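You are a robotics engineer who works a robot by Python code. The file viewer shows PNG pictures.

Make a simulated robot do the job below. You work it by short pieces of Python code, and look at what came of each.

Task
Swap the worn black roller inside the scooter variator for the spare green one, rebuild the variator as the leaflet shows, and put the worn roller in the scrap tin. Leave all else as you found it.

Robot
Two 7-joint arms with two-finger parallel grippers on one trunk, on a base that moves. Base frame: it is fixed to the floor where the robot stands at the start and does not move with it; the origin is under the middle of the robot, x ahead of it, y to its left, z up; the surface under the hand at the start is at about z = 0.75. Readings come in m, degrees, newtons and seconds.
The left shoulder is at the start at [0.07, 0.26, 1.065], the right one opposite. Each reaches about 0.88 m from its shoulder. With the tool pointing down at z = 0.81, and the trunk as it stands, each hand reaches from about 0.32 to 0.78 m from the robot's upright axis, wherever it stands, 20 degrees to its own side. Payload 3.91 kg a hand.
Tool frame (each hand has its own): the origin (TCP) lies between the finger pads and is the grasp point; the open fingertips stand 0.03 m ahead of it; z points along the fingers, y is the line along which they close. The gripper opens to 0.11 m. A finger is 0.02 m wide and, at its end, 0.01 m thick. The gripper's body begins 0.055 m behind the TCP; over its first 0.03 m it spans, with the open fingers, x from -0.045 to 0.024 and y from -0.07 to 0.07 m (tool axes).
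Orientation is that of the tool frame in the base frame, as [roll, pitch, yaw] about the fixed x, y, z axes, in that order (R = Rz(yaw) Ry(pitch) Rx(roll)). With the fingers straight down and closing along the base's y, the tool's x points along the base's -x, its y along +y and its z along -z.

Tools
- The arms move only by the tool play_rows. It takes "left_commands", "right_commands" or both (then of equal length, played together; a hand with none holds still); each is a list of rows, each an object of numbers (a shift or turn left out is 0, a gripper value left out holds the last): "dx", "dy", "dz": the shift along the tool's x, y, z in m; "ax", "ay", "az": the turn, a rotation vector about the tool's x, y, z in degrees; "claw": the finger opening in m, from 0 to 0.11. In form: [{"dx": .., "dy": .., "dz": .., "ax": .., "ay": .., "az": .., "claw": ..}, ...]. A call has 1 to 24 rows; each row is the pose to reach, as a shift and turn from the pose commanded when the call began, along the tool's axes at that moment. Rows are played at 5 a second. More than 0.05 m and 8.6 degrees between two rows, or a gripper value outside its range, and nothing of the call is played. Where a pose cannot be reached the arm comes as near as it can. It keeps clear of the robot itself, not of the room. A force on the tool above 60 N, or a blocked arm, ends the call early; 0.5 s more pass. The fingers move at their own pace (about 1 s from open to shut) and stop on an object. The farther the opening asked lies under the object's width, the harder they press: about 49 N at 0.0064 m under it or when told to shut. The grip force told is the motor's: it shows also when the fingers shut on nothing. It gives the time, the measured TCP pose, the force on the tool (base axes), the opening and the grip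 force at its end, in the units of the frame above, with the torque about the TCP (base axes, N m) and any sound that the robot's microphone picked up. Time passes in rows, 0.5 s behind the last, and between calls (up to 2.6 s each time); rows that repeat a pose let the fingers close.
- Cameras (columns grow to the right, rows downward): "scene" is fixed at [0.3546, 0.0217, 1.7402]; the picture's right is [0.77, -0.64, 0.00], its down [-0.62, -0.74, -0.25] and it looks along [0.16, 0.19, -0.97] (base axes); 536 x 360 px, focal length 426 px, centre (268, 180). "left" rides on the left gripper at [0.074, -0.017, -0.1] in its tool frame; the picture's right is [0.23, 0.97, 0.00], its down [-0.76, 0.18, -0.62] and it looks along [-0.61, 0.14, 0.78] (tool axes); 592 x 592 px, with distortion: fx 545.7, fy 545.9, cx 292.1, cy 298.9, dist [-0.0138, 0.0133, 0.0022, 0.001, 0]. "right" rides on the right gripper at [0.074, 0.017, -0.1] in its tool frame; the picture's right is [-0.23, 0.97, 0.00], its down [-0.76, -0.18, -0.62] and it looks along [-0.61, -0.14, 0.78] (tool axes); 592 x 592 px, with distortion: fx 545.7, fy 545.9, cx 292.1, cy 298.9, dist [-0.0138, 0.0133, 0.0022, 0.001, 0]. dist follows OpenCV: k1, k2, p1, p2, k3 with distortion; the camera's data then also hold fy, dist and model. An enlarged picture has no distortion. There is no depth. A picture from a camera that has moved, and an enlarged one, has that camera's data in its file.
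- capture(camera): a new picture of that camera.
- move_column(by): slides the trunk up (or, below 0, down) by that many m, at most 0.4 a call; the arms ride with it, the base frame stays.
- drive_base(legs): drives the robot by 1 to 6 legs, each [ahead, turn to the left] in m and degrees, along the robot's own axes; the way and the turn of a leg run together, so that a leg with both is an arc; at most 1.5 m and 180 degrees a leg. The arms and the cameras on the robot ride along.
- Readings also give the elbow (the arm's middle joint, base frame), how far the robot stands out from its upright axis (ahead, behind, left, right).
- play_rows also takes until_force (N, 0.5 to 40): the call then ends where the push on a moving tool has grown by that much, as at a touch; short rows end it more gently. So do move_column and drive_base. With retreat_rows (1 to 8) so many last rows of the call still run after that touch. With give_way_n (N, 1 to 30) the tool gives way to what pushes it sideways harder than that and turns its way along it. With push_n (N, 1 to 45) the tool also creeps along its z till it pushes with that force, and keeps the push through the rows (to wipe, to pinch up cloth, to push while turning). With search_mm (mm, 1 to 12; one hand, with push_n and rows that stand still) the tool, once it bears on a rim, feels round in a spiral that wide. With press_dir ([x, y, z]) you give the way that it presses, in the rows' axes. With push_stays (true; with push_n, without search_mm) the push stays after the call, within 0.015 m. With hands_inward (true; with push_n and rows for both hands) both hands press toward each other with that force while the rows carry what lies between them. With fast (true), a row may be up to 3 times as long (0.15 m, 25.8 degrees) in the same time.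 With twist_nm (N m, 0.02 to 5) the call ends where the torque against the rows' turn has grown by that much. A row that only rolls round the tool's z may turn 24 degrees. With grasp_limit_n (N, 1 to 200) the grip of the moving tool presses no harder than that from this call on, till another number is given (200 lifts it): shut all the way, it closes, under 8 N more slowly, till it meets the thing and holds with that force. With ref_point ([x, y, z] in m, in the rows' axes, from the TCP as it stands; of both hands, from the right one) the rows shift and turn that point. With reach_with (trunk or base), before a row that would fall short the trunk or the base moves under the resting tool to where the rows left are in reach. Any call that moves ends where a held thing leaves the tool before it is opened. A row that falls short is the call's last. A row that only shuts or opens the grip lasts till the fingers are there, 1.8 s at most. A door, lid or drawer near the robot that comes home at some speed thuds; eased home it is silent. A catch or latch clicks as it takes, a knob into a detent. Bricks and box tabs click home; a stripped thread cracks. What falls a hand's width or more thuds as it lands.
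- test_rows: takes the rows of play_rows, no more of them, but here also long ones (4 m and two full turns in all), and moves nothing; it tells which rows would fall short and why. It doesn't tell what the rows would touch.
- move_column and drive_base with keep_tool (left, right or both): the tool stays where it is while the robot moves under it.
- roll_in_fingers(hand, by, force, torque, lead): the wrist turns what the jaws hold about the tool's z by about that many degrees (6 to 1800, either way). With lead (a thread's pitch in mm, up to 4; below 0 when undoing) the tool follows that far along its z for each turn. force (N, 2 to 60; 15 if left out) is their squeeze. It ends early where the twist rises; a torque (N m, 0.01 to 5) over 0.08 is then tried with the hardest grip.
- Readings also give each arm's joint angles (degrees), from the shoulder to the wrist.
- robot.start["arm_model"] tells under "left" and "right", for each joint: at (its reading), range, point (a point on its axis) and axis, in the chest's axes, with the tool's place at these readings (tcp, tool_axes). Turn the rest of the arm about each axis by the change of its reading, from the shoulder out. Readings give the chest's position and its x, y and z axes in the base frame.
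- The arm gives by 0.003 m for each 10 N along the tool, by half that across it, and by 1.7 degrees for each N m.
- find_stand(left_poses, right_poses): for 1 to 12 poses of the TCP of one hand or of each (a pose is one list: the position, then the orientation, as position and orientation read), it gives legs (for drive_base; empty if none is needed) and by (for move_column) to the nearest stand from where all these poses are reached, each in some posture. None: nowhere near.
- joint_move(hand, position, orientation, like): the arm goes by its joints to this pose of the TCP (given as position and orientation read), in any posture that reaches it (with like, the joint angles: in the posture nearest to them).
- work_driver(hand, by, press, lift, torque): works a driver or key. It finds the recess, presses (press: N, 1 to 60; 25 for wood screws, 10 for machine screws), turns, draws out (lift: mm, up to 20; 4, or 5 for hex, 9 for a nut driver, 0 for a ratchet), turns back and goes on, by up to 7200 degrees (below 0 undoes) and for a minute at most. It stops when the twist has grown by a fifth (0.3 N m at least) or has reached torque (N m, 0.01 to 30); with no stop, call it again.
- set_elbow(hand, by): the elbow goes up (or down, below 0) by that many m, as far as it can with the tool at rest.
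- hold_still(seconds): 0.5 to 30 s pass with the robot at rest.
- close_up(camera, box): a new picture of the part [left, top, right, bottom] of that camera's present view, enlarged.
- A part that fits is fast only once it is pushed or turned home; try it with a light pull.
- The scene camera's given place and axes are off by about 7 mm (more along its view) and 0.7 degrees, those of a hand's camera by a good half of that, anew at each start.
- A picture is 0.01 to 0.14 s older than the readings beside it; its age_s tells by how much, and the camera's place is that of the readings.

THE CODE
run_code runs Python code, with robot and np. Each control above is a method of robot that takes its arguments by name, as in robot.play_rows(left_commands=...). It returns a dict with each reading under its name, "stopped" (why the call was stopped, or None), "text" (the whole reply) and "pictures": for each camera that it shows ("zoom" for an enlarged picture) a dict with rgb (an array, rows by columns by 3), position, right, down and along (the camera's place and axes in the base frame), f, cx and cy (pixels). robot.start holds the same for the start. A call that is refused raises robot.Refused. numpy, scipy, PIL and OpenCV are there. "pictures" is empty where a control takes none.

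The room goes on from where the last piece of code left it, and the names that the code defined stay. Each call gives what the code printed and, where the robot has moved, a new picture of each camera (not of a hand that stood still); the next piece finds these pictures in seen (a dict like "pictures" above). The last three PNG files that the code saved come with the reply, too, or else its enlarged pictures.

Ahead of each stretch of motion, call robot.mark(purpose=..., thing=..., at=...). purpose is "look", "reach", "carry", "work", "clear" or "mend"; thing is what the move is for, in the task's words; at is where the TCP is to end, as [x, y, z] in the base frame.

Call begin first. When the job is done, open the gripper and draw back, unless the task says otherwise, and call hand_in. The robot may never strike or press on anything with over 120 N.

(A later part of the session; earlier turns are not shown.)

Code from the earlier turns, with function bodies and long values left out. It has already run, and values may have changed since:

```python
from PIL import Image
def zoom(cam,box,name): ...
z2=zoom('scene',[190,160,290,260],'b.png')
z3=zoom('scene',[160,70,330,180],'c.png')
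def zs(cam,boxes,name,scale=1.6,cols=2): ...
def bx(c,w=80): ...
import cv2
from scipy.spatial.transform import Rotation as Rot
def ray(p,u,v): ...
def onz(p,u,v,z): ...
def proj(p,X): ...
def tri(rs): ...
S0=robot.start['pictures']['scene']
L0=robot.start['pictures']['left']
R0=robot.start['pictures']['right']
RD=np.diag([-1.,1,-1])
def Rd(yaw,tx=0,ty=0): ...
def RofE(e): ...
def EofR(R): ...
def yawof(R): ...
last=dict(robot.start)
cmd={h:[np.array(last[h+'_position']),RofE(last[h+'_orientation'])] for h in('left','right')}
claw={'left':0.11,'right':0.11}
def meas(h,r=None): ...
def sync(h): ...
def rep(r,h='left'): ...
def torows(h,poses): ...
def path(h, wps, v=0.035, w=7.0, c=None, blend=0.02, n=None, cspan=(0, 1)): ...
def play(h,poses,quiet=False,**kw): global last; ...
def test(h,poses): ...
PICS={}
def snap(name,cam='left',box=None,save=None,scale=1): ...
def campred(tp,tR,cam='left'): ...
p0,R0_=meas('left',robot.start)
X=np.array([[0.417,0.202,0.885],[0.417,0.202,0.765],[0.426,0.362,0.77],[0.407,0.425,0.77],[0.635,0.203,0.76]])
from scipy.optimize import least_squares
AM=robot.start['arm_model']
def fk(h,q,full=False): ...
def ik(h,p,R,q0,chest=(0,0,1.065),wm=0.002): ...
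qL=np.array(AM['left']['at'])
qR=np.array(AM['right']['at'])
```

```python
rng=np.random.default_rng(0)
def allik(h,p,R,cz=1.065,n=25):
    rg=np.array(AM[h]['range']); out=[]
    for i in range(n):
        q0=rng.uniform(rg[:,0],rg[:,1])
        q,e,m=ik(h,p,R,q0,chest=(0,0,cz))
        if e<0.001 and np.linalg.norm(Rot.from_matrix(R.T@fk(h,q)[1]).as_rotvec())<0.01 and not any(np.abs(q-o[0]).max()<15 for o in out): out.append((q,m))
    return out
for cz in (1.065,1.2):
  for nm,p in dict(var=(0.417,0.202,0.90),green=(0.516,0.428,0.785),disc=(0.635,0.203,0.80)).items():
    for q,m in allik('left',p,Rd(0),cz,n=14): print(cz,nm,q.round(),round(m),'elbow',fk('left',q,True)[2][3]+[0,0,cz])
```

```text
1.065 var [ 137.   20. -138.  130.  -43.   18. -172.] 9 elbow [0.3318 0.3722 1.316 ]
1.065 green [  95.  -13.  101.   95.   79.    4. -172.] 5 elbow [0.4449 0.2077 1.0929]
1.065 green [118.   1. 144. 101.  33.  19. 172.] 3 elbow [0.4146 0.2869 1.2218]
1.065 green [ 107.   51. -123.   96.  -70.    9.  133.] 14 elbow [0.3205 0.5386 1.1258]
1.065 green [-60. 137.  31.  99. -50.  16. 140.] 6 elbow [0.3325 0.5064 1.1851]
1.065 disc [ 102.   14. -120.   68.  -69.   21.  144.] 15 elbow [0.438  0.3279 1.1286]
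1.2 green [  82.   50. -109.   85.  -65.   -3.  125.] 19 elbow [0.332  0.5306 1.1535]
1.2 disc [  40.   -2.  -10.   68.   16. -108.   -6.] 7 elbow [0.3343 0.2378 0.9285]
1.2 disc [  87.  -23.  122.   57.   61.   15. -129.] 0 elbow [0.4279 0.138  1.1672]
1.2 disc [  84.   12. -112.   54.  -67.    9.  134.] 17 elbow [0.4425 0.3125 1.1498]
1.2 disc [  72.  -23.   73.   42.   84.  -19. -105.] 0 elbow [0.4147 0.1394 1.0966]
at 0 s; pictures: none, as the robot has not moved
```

```python
TG=dict(var=(0.417,0.202,0.87),var_hi=(0.417,0.202,0.97),peg=(0.426,0.362,0.80),green=(0.516,0.428,0.785),disc=(0.635,0.203,0.80),ring=(0.508,0.556,0.8),tin=(0.5,-0.134,0.82))
qB=np.array([107,40,-123,100,-65,9,100.])
for cz in (1.065,1.15,1.25):
  for nm,p in TG.items():
    q,e,m=ik('left',p,Rd(-60),qB,chest=(0,0,cz)); print('B',cz,nm,q.round(),round(e,4),round(m),(fk('left',q,True)[2][3]+[0,0,cz]).round(2))
for ch in ((0,-0.15,1.065),(-0.08,-0.2,1.0),(0,-0.25,1.0)):
  for nm,p in TG.items():
    q,e,m=ik('left',p,Rd(-40),qL,chest=ch); print('A',ch,nm,q.round(),round(e,4),round(m))
print(robot.find_stand(left_poses=[list(p)+list(EofR(Rd(-40))) for p in list(TG.values())[:6]]))
```

```text
B 1.065 var [ 121.   29. -118.  130.  -64.   13.  127.] 0.0 14 [0.37 0.42 1.23]
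B 1.065 var_hi [ 135.   29. -116.  127.  -65.   29.  125.] 0.0 17 [0.32 0.42 1.3 ]
B 1.065 peg [ 113.   53. -124.  124.  -70.    3.   97.] 0.0 14 [0.3  0.55 1.15]
B 1.065 green [ 108.   51. -124.   96.  -69.    9.   74.] 0.0 15 [0.32 0.54 1.13]
B 1.065 disc [ 103.   14. -123.   69.  -66.   23.   86.] 0.0 18 [0.44 0.33 1.14]
B 1.065 ring [ 111.   59. -127.   81.  -73.   13.   50.] 0.0 11 [0.28 0.57 1.12]
B 1.065 tin [  98.  -23. -100.   56.  -83.   14.  110.] 0.0008 0 [0.4  0.08 1.11]
B 1.15 var [ 107.   28. -119.  127.  -64.   -0.  125.] 0.0 17 [0.41 0.41 1.24]
B 1.15 var_hi [ 123.   29. -118.  130.  -64.   15.  127.] 0.0 14 [0.37 0.42 1.33]
B 1.15 peg [  96.   53. -119.  118.  -67.   -8.   92.] 0.0 17 [0.32 0.55 1.16]
B 1.15 green [  92.   51. -116.   90.  -66.    1.   69.] 0.0 18 [0.33 0.54 1.15]
B 1.15 disc [  92.   13. -119.   62.  -65.   15.   81.] 0.0 19 [0.44 0.32 1.15]
B 1.15 ring [  94.   59. -116.   76.  -68.    7.   47.] 0.0 16 [0.29 0.57 1.15]
B 1.15 tin [ 84. -23. -96.  50. -83.  -2. 103.] 0.003 0 [0.4  0.08 1.11]
B 1.25 var [  91.   28. -119.  119.  -64.  -12.  118.] 0.0 20 [0.42 0.41 1.24]
B 1.25 var_hi [ 107.   28. -119.  127.  -64.   -0.  125.] 0.0 17 [0.41 0.41 1.34]
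B 1.25 peg [  75.   52. -109.  106.  -63.  -17.   82.] 0.0 21 [0.32 0.54 1.18]
B 1.25 green [  74.   48. -106.   78.  -61.   -5.   61.] 0.0 23 [0.33 0.52 1.17]
B 1.25 disc [  78.    9. -112.   45.  -64.    8.   70.] 0.0 20 [0.44 0.29 1.16]
B 1.25 ring [  74.   55. -104.   64.  -61.    3.   41.] 0.0 23 [0.3  0.55 1.18]
B 1.25 tin [ 67. -23. -82.  37. -80. -26.  86.] 0.0095 0 [0.38 0.08 1.12]
A (0, -0.15, 1.065) var [-45. 135.  37. 128. -58.  14. 122.] 0.0 12
A (0, -0.15, 1.065) var_hi [-31. 136.  39. 125. -64.  30. 120.] 0.0 11
A (0, -0.15, 1.065) peg [-43. 124.  13. 110. -50.  12.  91.] 0.0 23
A (0, -0.15, 1.065) green [-58. 132.  15.  80. -43.  28.  81.] 0.0 8
A (0, -0.15, 1.065) disc [-66. 147.  41.  83. -52.  22. 100.] 0.0319 0
A (0, -0.15, 1.065) ring [-63. 134.  -4.  57. -25.  49.  76.] 0.0 3
A (0, -0.15, 1.065) tin [-66. 147.  66. 122. -52.   8. 140.] 0.1401 0
A (-0.08, -0.2, 1.0) var [-41. 138.  35. 105. -64.  28. 103.] 0.0 9
A (-0.08, -0.2, 1.0) var_hi [-31. 144.  33.  98. -70.  41.  96.] 0.0 3
A (-0.08, -0.2, 1.0) peg [-46. 132.  17.  86. -55.  30.  79.] 0.0 15
A (-0.08, -0.2, 1.0) green [-65. 145.   0.  51. -27.  57.  84.] 0.0 1
A (-0.08, -0.2, 1.0) disc [-66. 147.  46.  66. -60.  28.  85.] 0.0555 0
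A (-0.08, -0.2, 1.0) ring [-66. 138. -15.  39.  -1.  64.  95.] 0.0362 0
A (-0.08, -0.2, 1.0) tin [-66. 147.  71. 110. -61.  14. 130.] 0.1135 0
A (0, -0.25, 1.0) var [-25. 130.  20. 119. -62.  26. 101.] 0.0 17
A (0, -0.25, 1.0) var_hi [-15. 137.  19. 112. -68.  40.  95.] 0.0 10
A (0, -0.25, 1.0) peg [-31. 124.   2.  94. -55.  26.  73.] 0.0 23
A (0, -0.25, 1.0) green [-56. 134.   3.  61. -41.  47.  69.] 0.0 10
A (0, -0.25, 1.0) disc [-66. 147.  41.  62. -66.  33.  78.] 0.0062 0
A (0, -0.25, 1.0) ring [-66. 131. -18.  35.   0.  68.  89.] 0.019 0
A (0, -0.25, 1.0) tin [-66. 147.  74. 118. -68.  15. 137.] 0.0648 0
{'stopped': None, 'text': 'legs: []\nby: 0.0', 'legs': [], 'by': 0.0, 'pictures': {}}
at 0 s; pictures: scene
```

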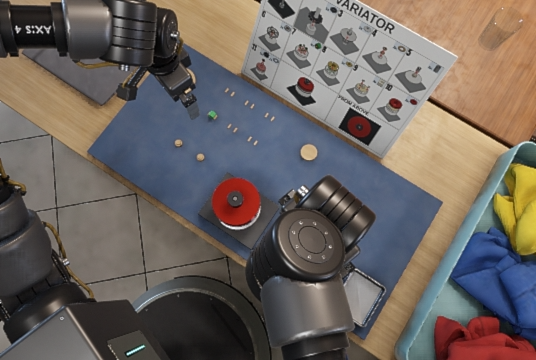

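```python
pA=np.array([0.41,0.28,0.985]); RA=Rd(-62)
qA,e,m=ik('left',pA,RA,qB); print(qA.round(),e,m)
for s in np.linspace(0,1,11):
    p,R,pts=fk('left',qL+s*(qA-qL),True); print(round(s,1),p+[0,0,1.065],R[:,2].round(2),'elbow',pts[3]+[0,0,1.065])
print(proj(campred(pA,RA),X).round())
for yw in (120,180,240):
  for nm,p in dict(var=(0.417,0.202,0.86),var2=(0.417,0.202,0.96),tin=(0.5,-0.134,0.82)).items():
    q,e,m=ik('right',p,Rd(yw),qR); print(yw,nm,q.round(),round(e,4),round(m))
zs('scene',[[0,0,180,121],[300,230,480,351]],'a.png',scale=1.4)
```

```text
[ 141.   40. -122.  128.  -69.   32.  111.] 2.557601809834751e-06 14.542855324022142
0.0 [0.452  0.4299 0.9849] [ 0.  0. -1.] elbow [0.2199 0.4984 1.3196]
0.1 [0.4059 0.4977 0.9957] [ 0.09 -0.09 -0.99] elbow [0.1353 0.5503 1.3008]
0.2 [0.368  0.5247 0.973 ] [ 0.17 -0.23 -0.96] elbow [0.0739 0.5916 1.2499]
0.3 [0.3536 0.5123 0.9356] [ 0.21 -0.4  -0.89] elbow [0.0473 0.6206 1.1817]
0.4 [0.3619 0.4682 0.9039] [ 0.2  -0.55 -0.81] elbow [0.0589 0.6361 1.1151]
0.5 [0.3809 0.4057 0.8901] [ 0.14 -0.66 -0.74] elbow [0.1027 0.6382 1.0679]
0.6 [0.3973 0.34   0.8942] [ 0.03 -0.7  -0.72] elbow [0.1653 0.6272 1.0527]
0.7 [0.4048 0.286  0.9087] [-0.08 -0.64 -0.76] elbow [0.2292 0.6044 1.0747]
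0.8 [0.406  0.2551 0.9269] [-0.13 -0.5  -0.86] elbow [0.2769 0.5715 1.1303]
0.9 [0.4072 0.2532 0.9496] [-0.1  -0.27 -0.96] elbow [0.2946 0.5302 1.2085]
1.0 [0.41  0.28  0.985] [-0. -0. -1.] elbow [0.2752 0.4827 1.294 ]
[[ 188.  265.]
 [ 216.  154.]
 [ 427.  -65.]
 [ 516. -240.]
 [ 441.  322.]]
120 var [  99.  -23. -137.   31.   84.  115. -172.] 0.1374 0
120 var2 [ 113.  -23. -131.   39.   84.  115. -167.] 0.114 0
120 tin [ 103.  -23. -147.  144.  -84.  -61. -172.] 0.1229 0
180 var [104. -23. -95.  76. -78.  14.  10.] 0.0278 0
180 var2 [ 124.  -23. -100.   76.  -69.   34.   14.] 0.0255 0
180 tin [ 111.   16. -119.  106.  -63.   13.   -2.] 0.0 21
240 var [104. -23. -95.  76. -78.  14. -50.] 0.0278 0
240 var2 [ 124.  -23. -100.   76.  -69.   34.  -46.] 0.0255 0
240 tin [ 111.   16. -119.  106.  -63.   13.  -62.] 0.0 21
at 0 s; pictures: a.png
```

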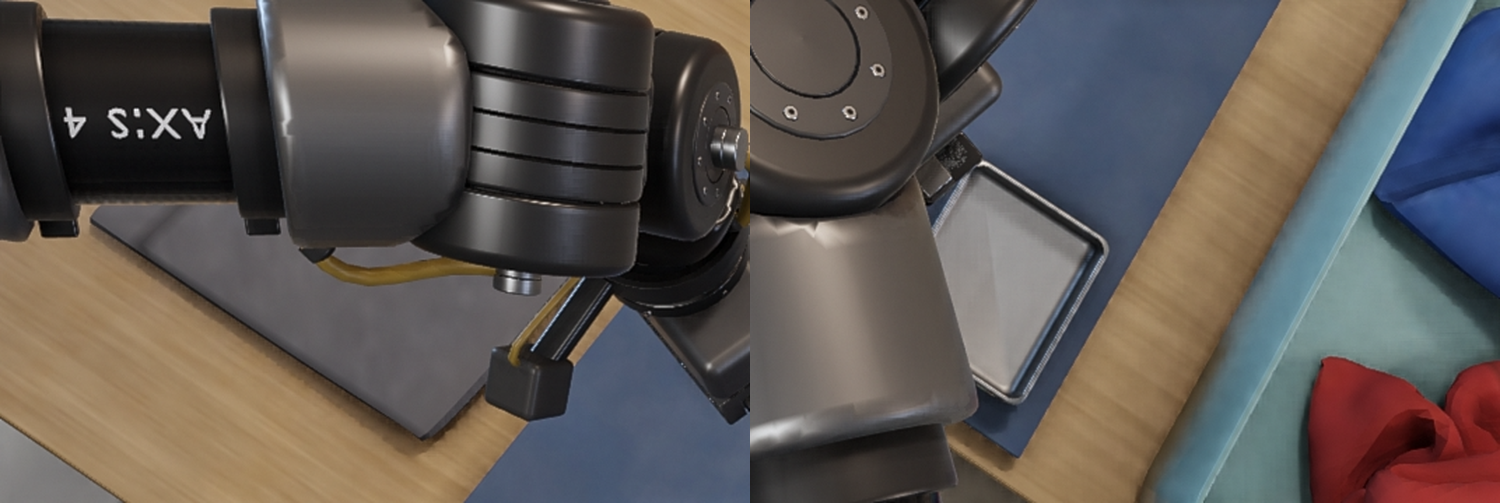

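```python
for pA,yw in (((0.39,0.36,1.01),-45),((0.38,0.37,1.02),-55),((0.39,0.39,1.02),-60)):
    pA=np.array(pA); RA=Rd(yw)
    qA,e,m=ik('left',pA,RA,qB); print(pA,yw,qA.round(),e,m)
    for s in (0.3,0.5,0.6,0.7,0.8,0.9):
        p,R,pts=fk('left',qL+s*(qA-qL),True); print(round(s,1),p+[0,0,1.065],R[:,2].round(2),'elbow',pts[3]+[0,0,1.065])
    print(proj(campred(pA,RA),np.vstack([X,[0.516,0.428,0.762]])).round().tolist())
```

```text
[0.39 0.36 1.01] -45 [ 152.   49. -131.  127.  -76.   35.  113.] 5.30063932523884e-06 7.65493903397487
0.3 [0.3376 0.5286 0.947 ] [ 0.21 -0.36 -0.91] elbow [0.0325 0.615  1.1942]
0.5 [0.3595 0.4381 0.8971] [ 0.14 -0.62 -0.77] elbow [0.0752 0.6392 1.0822]
0.6 [0.3776 0.3826 0.8987] [ 0.04 -0.66 -0.75] elbow [0.1311 0.6346 1.0664]
0.7 [0.3891 0.3397 0.913 ] [-0.05 -0.6  -0.79] elbow [0.1879 0.6202 1.0864]
0.8 [0.3943 0.3196 0.935 ] [-0.1  -0.46 -0.88] elbow [0.2282 0.5971 1.1386]
0.9 [0.3955 0.3271 0.9656] [-0.08 -0.25 -0.97] elbow [0.2384 0.567  1.2117]
[[66.0, 304.0], [121.0, 197.0], [324.0, 88.0], [406.0, -2.0], [286.0, 374.0], [476.0, 148.0]]
[0.38 0.37 1.02] -55 [ 156.   50. -132.  128.  -78.   37.  101.] 6.626076330691628e-06 6.162274768391967
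0.3 [0.3346 0.5291 0.9504] [ 0.21 -0.36 -0.91] elbow [0.0292 0.6143 1.1952]
0.5 [0.3556 0.4399 0.9021] [ 0.14 -0.62 -0.77] elbow [0.0713 0.6392 1.0836]
0.6 [0.3733 0.3859 0.9046] [ 0.04 -0.66 -0.75] elbow [0.1266 0.6353 1.0686]
0.7 [0.3843 0.3449 0.9198] [-0.05 -0.6  -0.8 ] elbow [0.1821 0.6218 1.0897]
0.8 [0.3888 0.327  0.9429] [-0.1  -0.46 -0.88] elbow [0.22   0.5999 1.1426]
0.9 [0.3885 0.3362 0.9748] [-0.07 -0.25 -0.97] elbow [0.2269 0.5712 1.2155]
[[119.0, 338.0], [158.0, 230.0], [329.0, 99.0], [393.0, 1.0], [339.0, 374.0], [489.0, 130.0]]
[0.39 0.39 1.02] -60 [ 156.   51. -136.  124.  -79.   36.   90.] 7.359555934168686e-06 5.059965981209487
0.3 [0.3334 0.5376 0.9481] [ 0.21 -0.35 -0.91] elbow [0.0282 0.6142 1.1953]
0.5 [0.3562 0.4513 0.8948] [ 0.14 -0.61 -0.78] elbow [0.0698 0.6392 1.0834]
0.6 [0.3763 0.3984 0.8958] [ 0.05 -0.65 -0.76] elbow [0.1248 0.6356 1.0681]
0.7 [0.3902 0.3588 0.9108] [-0.05 -0.59 -0.8 ] elbow [0.18   0.6225 1.089 ]
0.8 [0.3974 0.3426 0.9353] [-0.09 -0.45 -0.89] elbow [0.2176 0.6012 1.1415]
0.9 [0.3989 0.3539 0.9704] [-0.07 -0.24 -0.97] elbow [0.2241 0.5733 1.214 ]
[[110.0, 357.0], [150.0, 248.0], [302.0, 108.0], [353.0, 6.0], [344.0, 376.0], [466.0, 123.0]]
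at 0 s; pictures: none, as the robot has not moved
```

```python
pA=np.array([0.392,0.355,1.005]); RA=Rd(-55)
qA,e,m=ik('left',pA,RA,qB); print(qA,m)
robot.mark(purpose='reach',thing='variator nut',at=[0.417,0.202,0.905])
last=robot.joint_move(hand='left',position=pA.tolist(),orientation=EofR(RA).tolist(),like=qA.tolist()); rep(last); cmd['left']=[pA,RA]
print(last['text'])
snap('L1')
```

```text
[ 150.8345   48.9073 -130.2698  127.7011  -75.7178   34.6608  104.388 ] 8.282187606671357
t 6.3 stop None | p [0.3915 0.356  1.0055] yaw -55.2 z [ 0.001  -0.0014 -1.    ] F [0.2, -0.2, -0.3] T [0.03, -0.02, 0.02] gap 0.1099 gf 0.0 q [149.8, 49.6, -127.9, 127.6, -77.6, 34.9, 104.1]
t: 6.3
left_position: [0.3915, 0.356, 1.0055]
left_orientation: [180.0, 0.1, 124.8]
left_wrist_force: [0.2, -0.2, -0.3]
left_torque: [0.03, -0.02, 0.02]
left_finger_gap: 0.1099
left_grip_force: 0.0
left_joint angles: [149.8, 49.6, -127.9, 127.6, -77.6, 34.9, 104.1]
left_elbow: [0.2201, 0.5331, 1.2802]
right_position: [0.4558, 0.0363, 1.0924]
right_orientation: [179.9, 0.0, -180.0]
right_wrist_force: [-0.4, 0.4, -0.2]
right_torque: [-0.02, 0.0, 0.0]
right_finger_gap: 0.1097
right_grip_force: 0.0
right_joint angles: [146.8, -8.4, -118.9, 85.0, -54.7, 59.0, -172.3]
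right_elbow: [0.2838, -0.1766, 1.3628]
trunk travel left (down, up): [-0.575, 0.365]
robot x, y, heading: [-0.0008, -0.0002, -0.0]
stands out: [0.502, 0.284, 0.611, 0.324]
chest position: [0.0004, 0.0009, 1.0636]
chest axes: [[1.0, 0.0, 0.0], [0.0, 1.0, -0.0003], [0.0, 0.0003, 1.0]]
at 6 s; pictures: scene, left
```

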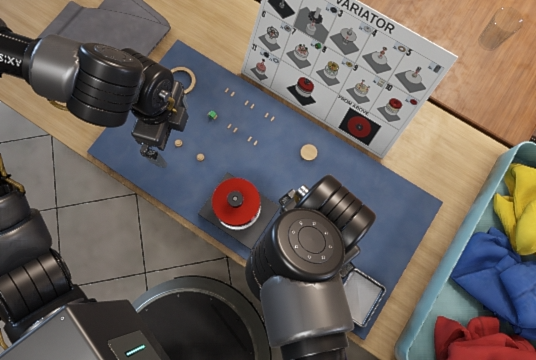

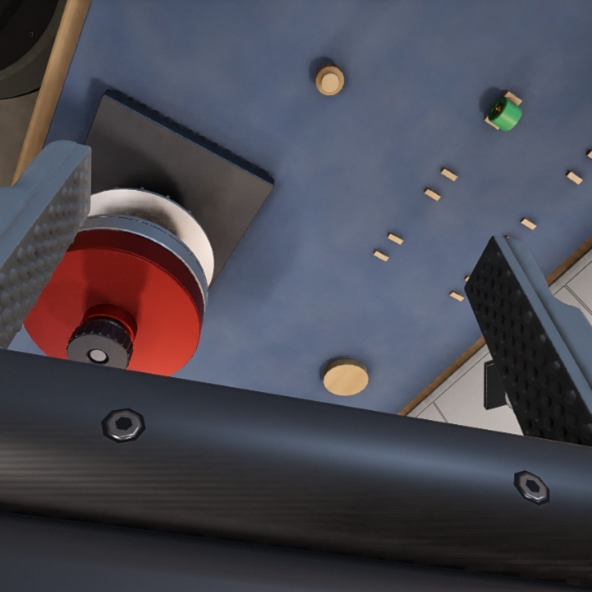

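```python
a=snap('L1v','left',[20,170,230,380]); b=snap('L1n','left',[50,280,150,380]); c=snap('L1p','left',[280,30,380,130]); d=snap('L1g','left',[455,65,555,165]); e=snap('L1d','left',[296,325,396,425]); f=snap('L1r','left',[360,150,480,270])
def mont(names,fn,cols=2,scale=1):
    ims=[Image.fromarray(PICS[n]['rgb']) for n in names]
    ims=[i.resize((int(i.width*scale),int(i.height*scale)),Image.LANCZOS) for i in ims]
    w=max(i.width for i in ims);h=max(i.height for i in ims)
    o=Image.new('RGB',(w*cols,h*((len(ims)+cols-1)//cols)))
    for i,im in enumerate(ims): o.paste(im,((i%cols)*w,(i//cols)*h))
    o.save(fn)
mont(['L1v','L1n'],'a.png'); mont(['L1p','L1g','L1d','L1r'],'b.png')
snap('S1','scene'); snap('S1g','scene',bx((200,100),100),save='c.png',scale=2)
print({k:v for k,v in b.items() if k!='rgb'})
print(b['tR'].T@(b['position']-b['tp']), b['tR'].T@b['along'])
print(tri([ray(PICS['L1'],98,355),ray(z2,250,138)]))
```

```text
{'position': array([0.3361, 0.4064, 1.1057]), 'right': array([ 0.6703,  0.7421, -0.0008]), 'down': array([ 0.5808, -0.5239,  0.6231]), 'along': array([ 0.4621, -0.4181, -0.7822]), 'f': 3206.2, 'cx': 1427.8, 'cy': 114.4, 'age_s': 0.105, 'cam': 'left', 'tp': array([0.3915, 0.356 , 1.0055]), 'tR': array([[-0.5707,  0.8211,  0.001 ],
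       [ 0.8211,  0.5707, -0.0014],
       [-0.0017,  0.    , -1.    ]]), 'gap': 0.1099}
[ 0.0728 -0.0167 -0.1003] [-0.6057  0.1408  0.7833]
(array([0.416 , 0.1987, 0.9032]), [0.00015900044288435567, 0.00015900044288457007])
at 6 s; pictures: a.png, b.png, c.png
```

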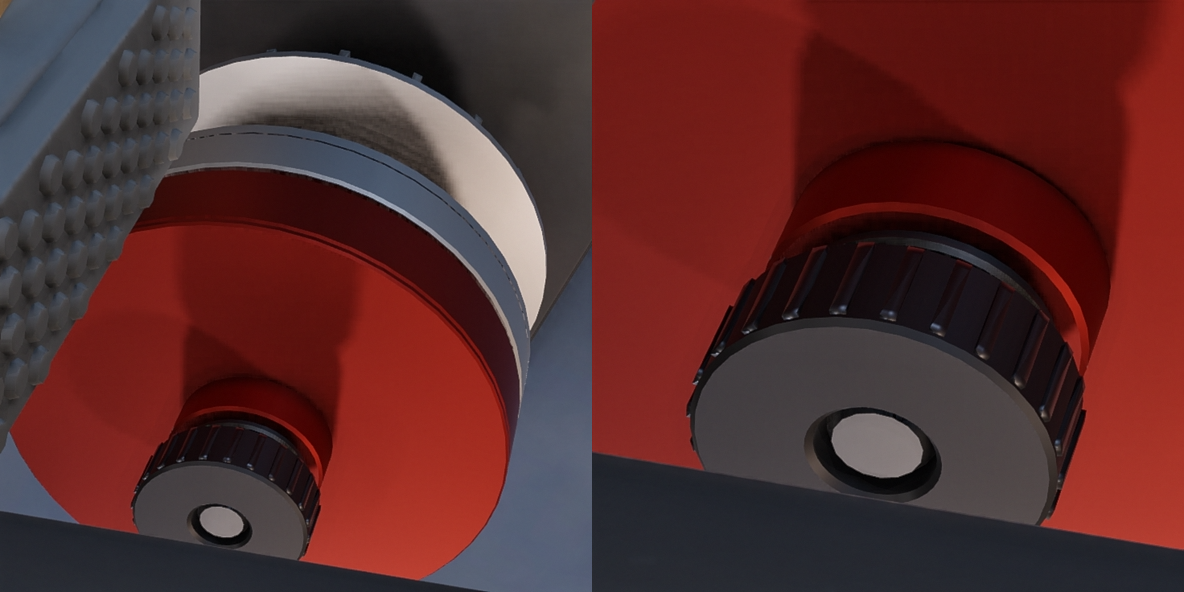

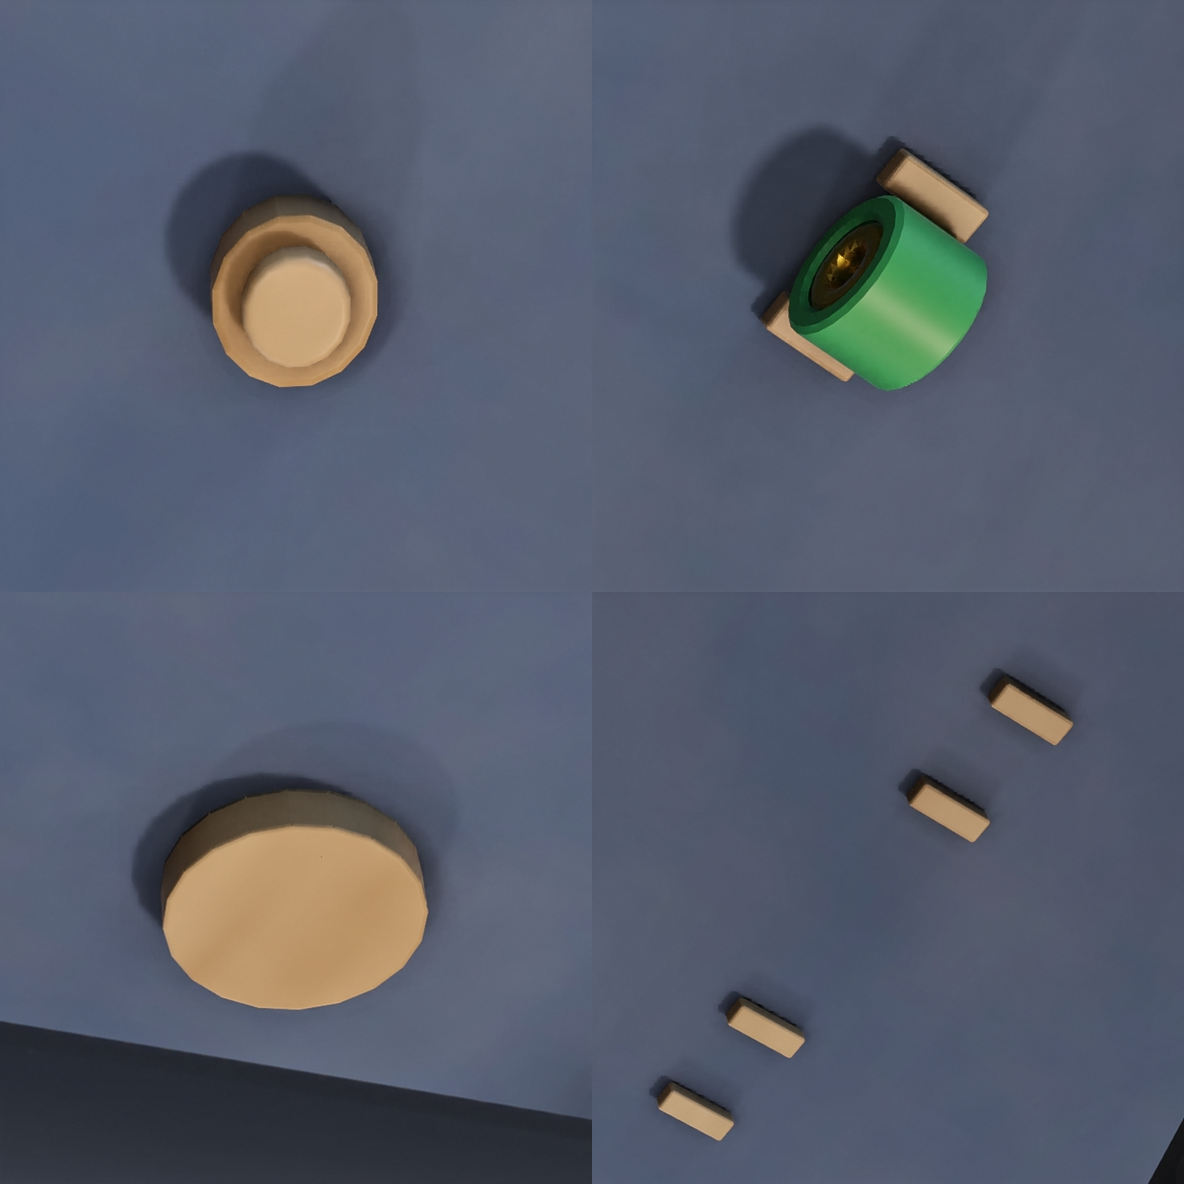

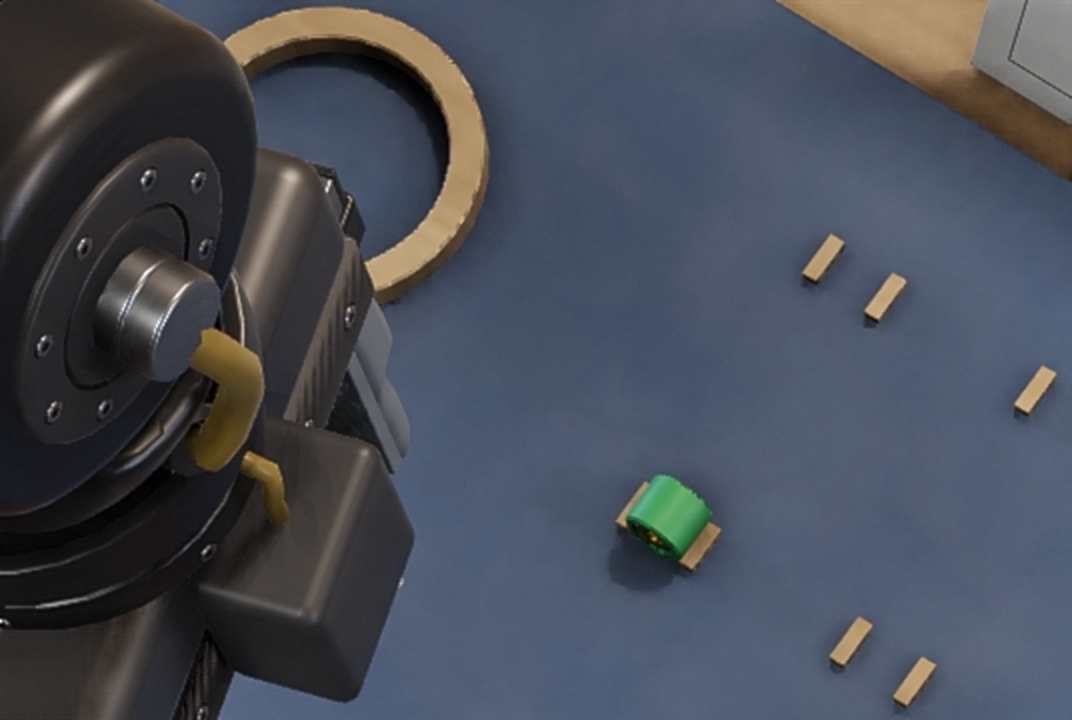

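```python
def Rc(p): return np.array([p['right'],p['down'],p['along']]).T
def ortho(M):
    U,_,V=np.linalg.svd(M); return U@V
RCT=ortho(RD.T@Rc(L0)); print(RCT.T); print((Rd(-55).T@Rc(PICS['L1'])).T)
TCT=np.array([0.074,-0.017,-0.1])
def toolpose(p):
    R=ortho(Rc(p))@RCT.T; return np.array(p['position'])-R@TCT,R
for n in('L0','L1'): print(toolpose(PICS[n])[0],PICS[n]['tp'])
tp,tR=toolpose(PICS['L0'])
for n,y in(('L0f1',-0.055),('L0f2',0.055)):
    print(n,proj(PICS[n],np.array([tp+tR@[x,y,0.03] for x in(0.01,-0.01)])).round(1).tolist())
def blobs(p,minA=30):
    im=p['rgb'].astype(float); m=((im[...,0]-im[...,2])>25)&(im[...,0]>150)
    n,lab,st,ce=cv2.connectedComponentsWithStats(m.astype(np.uint8))
    return [(ce[i].round(1).tolist(),int(st[i,4])) for i in range(1,n) if st[i,4]>minA]
for n in('L0c','L0d','L1r','S0r'): print(n,blobs(PICS[n]))
snap('L1r2','left',[490,140,592,242]); print(blobs(PICS['L1r2']))
mont(['L0c','L0d','L1r2','S0r'],'a.png')
```

```text
[[ 0.2265  0.974  -0.0006]
 [-0.7619  0.1768 -0.6231]
 [-0.6068  0.1417  0.7822]]
[[ 0.2234  0.9747  0.0008]
 [-0.7623  0.1753 -0.6231]
 [-0.6075  0.1387  0.7822]]
[0.4527 0.4309 0.9849] [0.4536 0.4309 0.9844]
[0.3922 0.3552 1.0057] [0.3915 0.356  1.0055]
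L0f1 [[339.0, 51.9], [340.5, 326.6]]
L0f2 [[196.1, 35.5], [76.0, 259.8]]
L0c [([444.1, 95.3], 1840), ([327.2, 103.2], 1834), ([55.7, 133.1], 939), ([529.2, 519.4], 1292), ([426.0, 525.3], 1293), ([178.9, 539.5], 1271), ([77.1, 545.3], 1280)]
L0d [([413.1, 225.4], 2665), ([265.4, 233.5], 2672), ([539.8, 564.7], 5978)]
L1r [([439.9, 123.5], 1949), ([358.2, 222.1], 1842), ([174.5, 440.0], 1647), ([104.1, 523.7], 1554)]
S0r [([44.9, 4.0], 53), ([14.6, 46.7], 307), ([203.5, 45.1], 153), ([231.4, 62.7], 155), ([299.7, 105.1], 156), ([328.3, 122.8], 159), ([115.8, 157.7], 38), ([397.4, 165.8], 159), ([148.7, 176.8], 61), ([426.4, 183.8], 163), ([215.9, 219.6], 162), ([244.7, 237.8], 165), ([314.5, 282.0], 169), ([343.7, 300.7], 170), ([74.9, 357.3], 90)]
[([582.4, 87.4], 628), ([490.7, 221.1], 2860), ([224.3, 488.6], 2414), ([102.1, 563.3], 32)]
at 6 s; pictures: a.png
```

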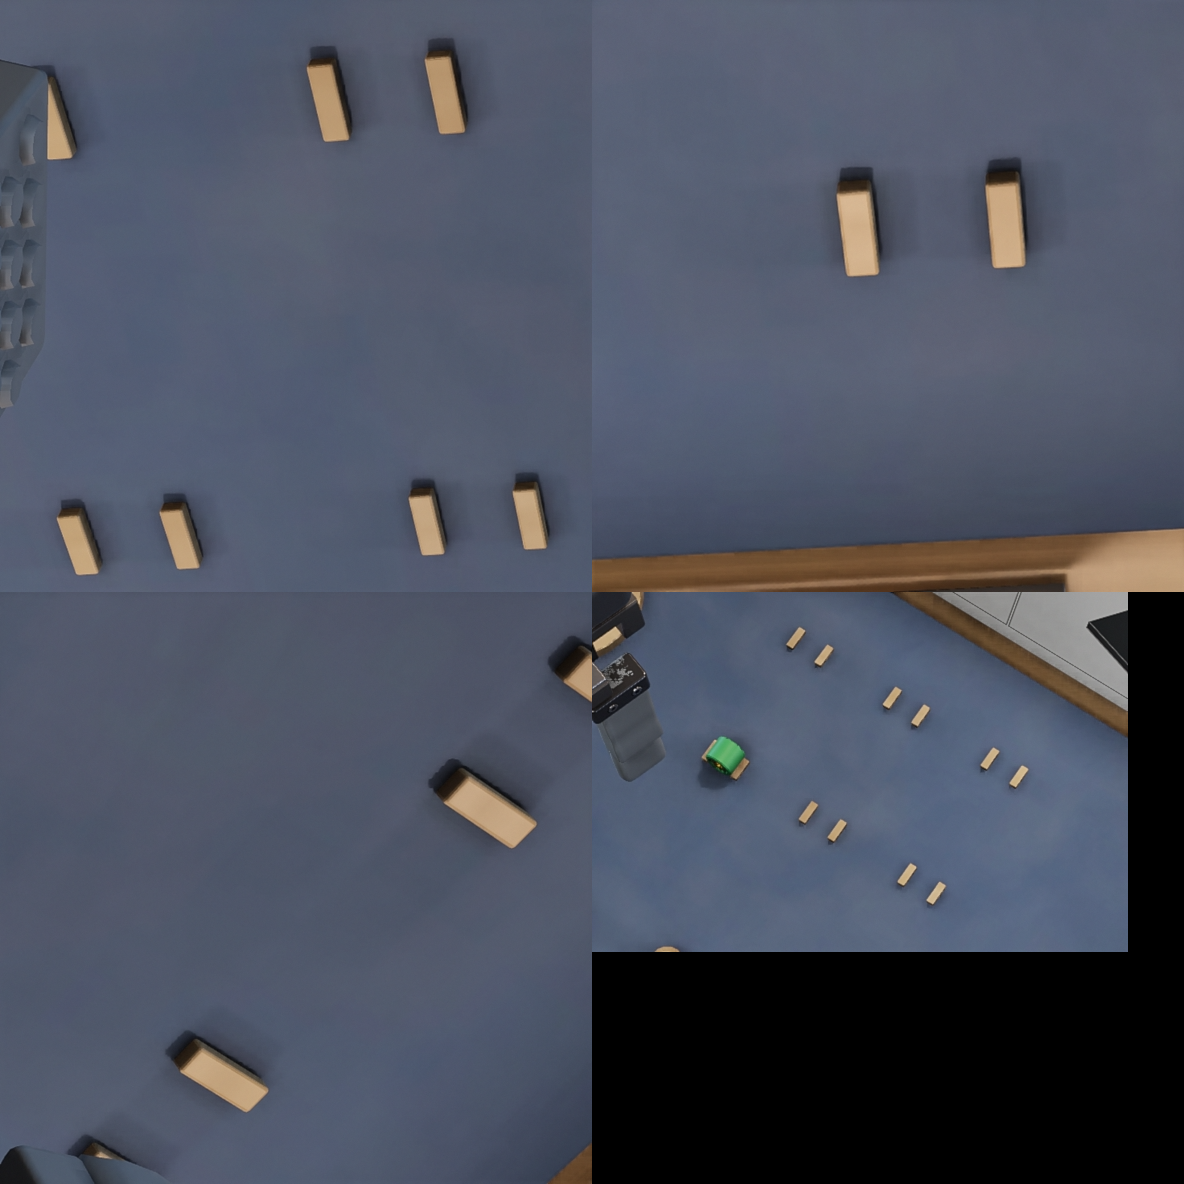

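```python
ps=path('left',[((0.412,0.235,0.99),Rd(-100)),((0.416,0.199,0.962),Rd(-115))],c=0.056)
test('left',ps)
r=play('left',ps)
snap('L2'); 
print(proj(PICS['L2'],[0.416,0.199,0.903]))
```

```text
every row is in reach
   pos err [ 0.0013  0.0009 -0.0003]
t 9.0 stop None | p [0.4173 0.1999 0.9617] yaw -115.0 z [-0.0054 -0.0033 -1.    ] F [0.0, -0.7, -0.7] T [0.01, 0.0, -0.03] gap 0.056 gf 0.0 q [135.1, 28.4, -118.3, 127.4, -62.2, 28.3, 71.1]
    ["left joints allow a turn about the tool's z of: [240.0, -100.0]"]
[[293.9427 171.5551]]
at 9 s; pictures: scene, left
```

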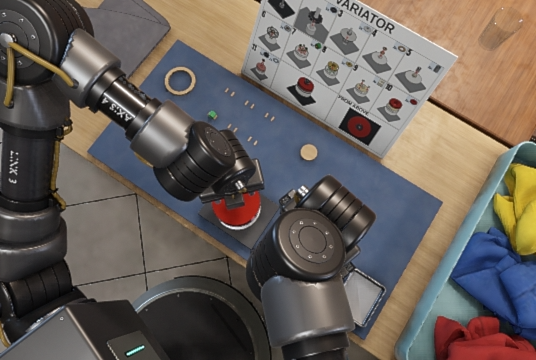

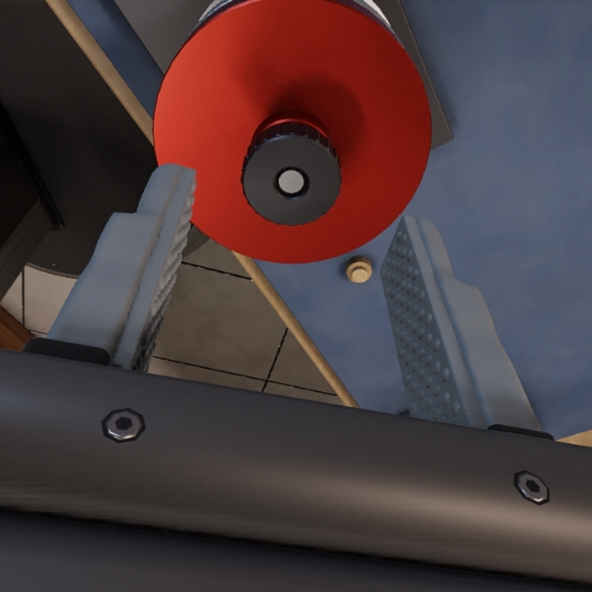

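```python
print(toolpose(PICS['L2']))
snap('L2n','left',[230,105,355,230]); snap('L2p','left',[310,220,410,320]); snap('L2f1','left',[130,150,250,270]); snap('L2f2','left',[350,200,470,320]); snap('L2v','left',[140,0,440,300])
mont(['L2n','L2p','L2f1','L2f2'],'a.png'); mont(['L2v','S0v'],'b.png')
snap('S2','scene'); snap('S2ring','scene',bx((180,80),89))
```

```text
(array([0.4153, 0.1989, 0.9621]), array([[ 0.4227,  0.9063, -0.0037],
       [ 0.9063, -0.4227, -0.0024],
       [-0.0038, -0.0023, -1.    ]]))
at 9 s; pictures: a.png, b.png
```

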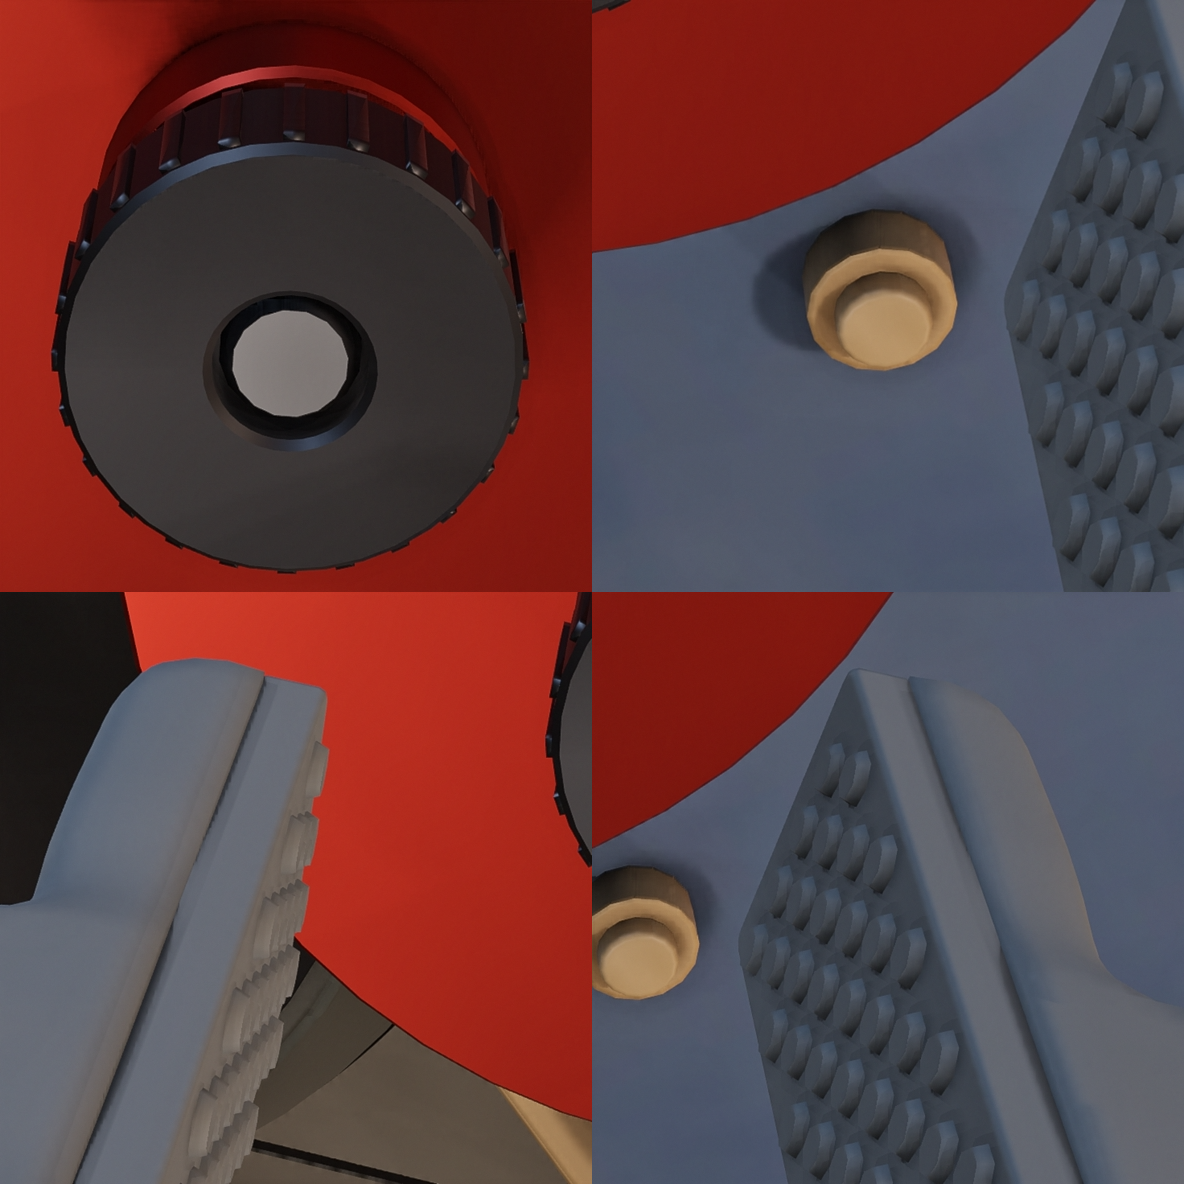

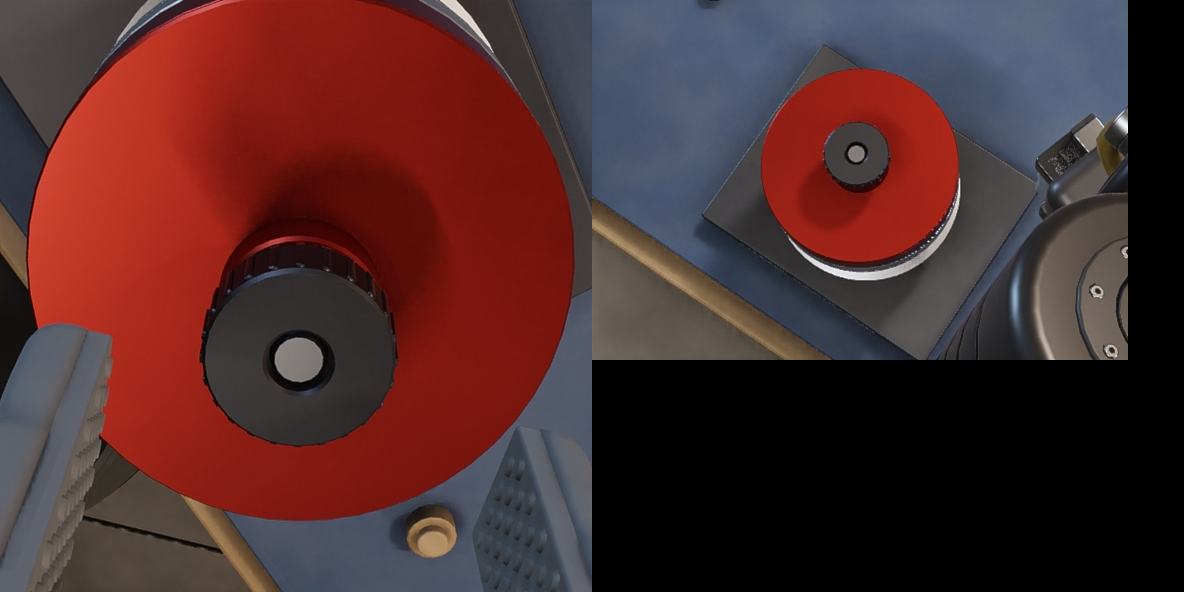

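```python
def cent(p,uv,tol=22):
    g=cv2.GaussianBlur(p['rgb'],(3,3),0).copy(); m=np.zeros((g.shape[0]+2,g.shape[1]+2),np.uint8)
    cv2.floodFill(g,m,(int(uv[0]),int(uv[1])),0,(tol,)*3,(tol,)*3,cv2.FLOODFILL_MASK_ONLY|cv2.FLOODFILL_FIXED_RANGE|(1<<8)|4)
    ys,xs=np.nonzero(m[1:-1,1:-1]); return np.array([xs.mean(),ys.mean()]),len(xs)
for n,uv in(('L1n',(285,445)),('L2n',(290,362)),('S0v',(263,154))): print(n,cent(PICS[n],uv,45))
OBS=[] # (pic,point,u,v,sigma in source px)
def add(n,pt,uv,s=0.3): OBS.append((n,pt,float(uv[0]),float(uv[1]),s))
for n,d in dict(L0c=dict(N3=(444.1,95.3),N4=(327.2,103.2),F3=(529.2,519.4),F4=(426,525.3),F5=(178.9,539.5),F6=(77.1,545.3)),L0d=dict(F1=(413.1,225.4),F2=(265.4,233.5)),
  L1r=dict(N3=(439.9,123.5),N4=(358.2,222.1),N5=(174.5,440),N6=(104.1,523.7)),L1r2=dict(F2=(490.7,221.1),F3=(224.3,488.6)),
  S0r=dict(F1=(203.5,45.1),F2=(231.4,62.7),F3=(299.7,105.1),F4=(328.3,122.8),F5=(397.4,165.8),F6=(426.4,183.8),N3=(215.9,219.6),N4=(244.7,237.8),N5=(314.5,282),N6=(343.7,300.7))).items():
    for k,uv in d.items(): add(n,k,uv,0.2 if n[0]=='S' else 0.3)
for n,uv in(('L1n',(285,445)),('L2n',(290,362)),('S0v',(263,154))): add(n,'shaft',cent(PICS[n],uv,45)[0],0.2)
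add('L1d','disc',(295,325),0.5); PICS['z3']=dict(z3,cam='scene'); add('z3','disc',(469,266),0.3)
add('L1p','peg2',(296,311),0.5)
FOBS=[('L0f1',1,-1,364,68),('L0f1',-1,-1,362,330),('L0f2',1,1,197,61),('L0f2',-1,1,79,273),('L2f1',1,-1,328,97),('L2f2',1,1,262,75),('L2f2',-1,1,144,351)]
mont(['S0p'],'a.png',cols=1,scale=2)
CAL={'left':np.zeros(6),'scene':np.zeros(6),'right':np.zeros(6)}
def corr(p,cal=None,extra=None):
    c=CAL[p['cam']] if cal is None else cal
    R=ortho(Rc(p)); q=dict(p); t=np.array(p['position'])+R@c[:3]; R2=R@Rot.from_rotvec(c[3:]).as_matrix()
    if extra is not None: t=t+extra[:3]; R2=Rot.from_rotvec(extra[3:]).as_matrix()@R2
    q['position']=t; q['right'],q['down'],q['along']=R2.T; return q
def C(n): return corr(PICS[n])
PT={}
def bundle(verbose=True):
    names=sorted({o[1] for o in OBS if sum(x[1]==o[1] for x in OBS)>1})
    X0=np.array([tri([ray(C(o[0]),o[2],o[3]) for o in OBS if o[1]==k])[0] for k in names])
    views=sorted({tuple(PICS[o[0]]['position']) for o in OBS if PICS[o[0]]['cam']=='left'})
    def f(x,show=False):
        cl,cs,fg=x[:6],x[6:12],x[12:15]; V=x[15:15+6*len(views)].reshape(-1,6); P=x[15+6*len(views):].reshape(-1,3); res=[]; cache={}
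        for n,k,u,v,s in OBS:
            if k not in names: continue
            p=PICS[n]
            if n not in cache: cache[n]=corr(p,cl,V[views.index(tuple(p['position']))]) if p['cam']=='left' else corr(p,cs)
            sc=p['f']/(545.7 if p['cam']=='left' else 425.7)
            e=(proj(cache[n],P[names.index(k)])[0]-[u,v])/sc; res+=list(e/s)
            if show and np.abs(e/s).max()>1.2: print(n,k,e.round(2))
        for n,sx,sy,u,v in FOBS:
            p=PICS[n]; tp,tR=toolpose(p)
            e=(proj(corr(p,cl),tp+tR@[sx*fg[0],sy*(p['gap']/2+fg[1]),fg[2]])[0]-[u,v])/(p['f']/545.7); res+=list(e/0.6)
            if show: print(n,sx,sy,e.round(2))
        rz=np.array([P[i,2] for i,k in enumerate(names) if k[0] in 'NF' and len(k)==2]); res+=list((rz-rz.mean())/0.0001)
        res+=list(cl/([0.003]*3+[0.006]*3))+list(cs/([0.006,0.006,0.01]+[0.01]*3))+list((fg-[0.01,0.0005,0.03])/[0.002,0.001,0.001])+list((V/([0.0002]*3+[0.0005]*3)).ravel())
        return np.array(res)
    x0=np.r_[CAL['left'],CAL['scene'],0.01,0.0005,0.03,np.zeros(6*len(views)),X0.ravel()]
    s=least_squares(f,x0,x_scale=0.001); x=s.x; f(x,verbose)
    sd=np.sqrt(np.diag(np.linalg.inv(s.jac.T@s.jac)))
    CAL['left']=x[:6];CAL['scene']=x[6:12]
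    print('cost',s.cost,'n',len(s.fun)-len(x)); print('left',x[:6]*1000,sd[:6]*1000,'tool offs',RCT@x[:3]*1000); print('scene',x[6:12]*1000); print('finger',x[12:15]*1000,sd[12:15]*1000)
    print('views',(x[15:15+6*len(views)].reshape(-1,6)*1000).round(2))
    P=x[15+6*len(views):].reshape(-1,3); SD=sd[15+6*len(views):].reshape(-1,3)
    for k,p,d in zip(names,P,SD): PT[k]=p; print(k,p,(d*1000).round(2))
bundle()
```

```text
L1n (array([284.8116, 445.0176]), 4479)
L2n (array([289.6697, 363.0208]), 9602)
S0v (array([263.8689, 153.3447]), 206)
L0f1 1 -1 [0.36 0.61]
L0f1 -1 -1 [0.05 0.6 ]
L0f2 1 1 [-0.75 -0.55]
L0f2 -1 1 [-0.06  0.04]
L2f1 1 -1 [-0.64  0.09]
L2f2 1 1 [ 0.12 -0.36]
L2f2 -1 1 [0.9  0.03]
cost 11.804621214329218 n 46
left [-0.8403  1.3409 -3.7166 13.1563  1.3219 -5.9839] [0.3095 0.6754 0.9183 2.3315 1.8296 1.0706] tool offs [ 1.0431 -1.1078 -3.7419]
scene [ -1.5923   0.3553  -4.2516  -0.4492   0.6401 -12.9725]
finger [ 9.8179  0.9296 30.4357] [0.0818 0.1719 0.9471]
views [[-0.04 -0.06  0.15 -0.13 -0.18 -0.15]
 [-0.11 -0.05 -0.08 -0.09  0.32 -0.13]
 [ 0.16  0.12 -0.07  0.16 -0.17  0.06]]
F1 [0.5792 0.4584 0.7633] [1.15 0.54 2.19]
F2 [0.5844 0.4415 0.7633] [1.15 0.49 2.19]
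F3 [0.597  0.4009 0.7633] [1.19 0.47 2.19]
F4 [0.6023 0.3841 0.7633] [1.23 0.51 2.19]
F5 [0.6149 0.3436 0.7633] [1.27 0.62 2.19]
F6 [0.6202 0.3268 0.7633] [1.29 0.68 2.19]
N3 [0.5254 0.3784 0.7633] [0.85 0.41 2.19]
N4 [0.5307 0.3616 0.7633] [0.87 0.45 2.19]
N5 [0.5431 0.3212 0.7633] [0.94 0.57 2.19]
N6 [0.5483 0.3044 0.7633] [0.96 0.63 2.19]
disc [0.6321 0.2036 0.7674] [1.51 1.19 2.54]
shaft [0.4141 0.1978 0.9022] [0.21 0.52 1.34]
at 9 s; pictures: a.png
```

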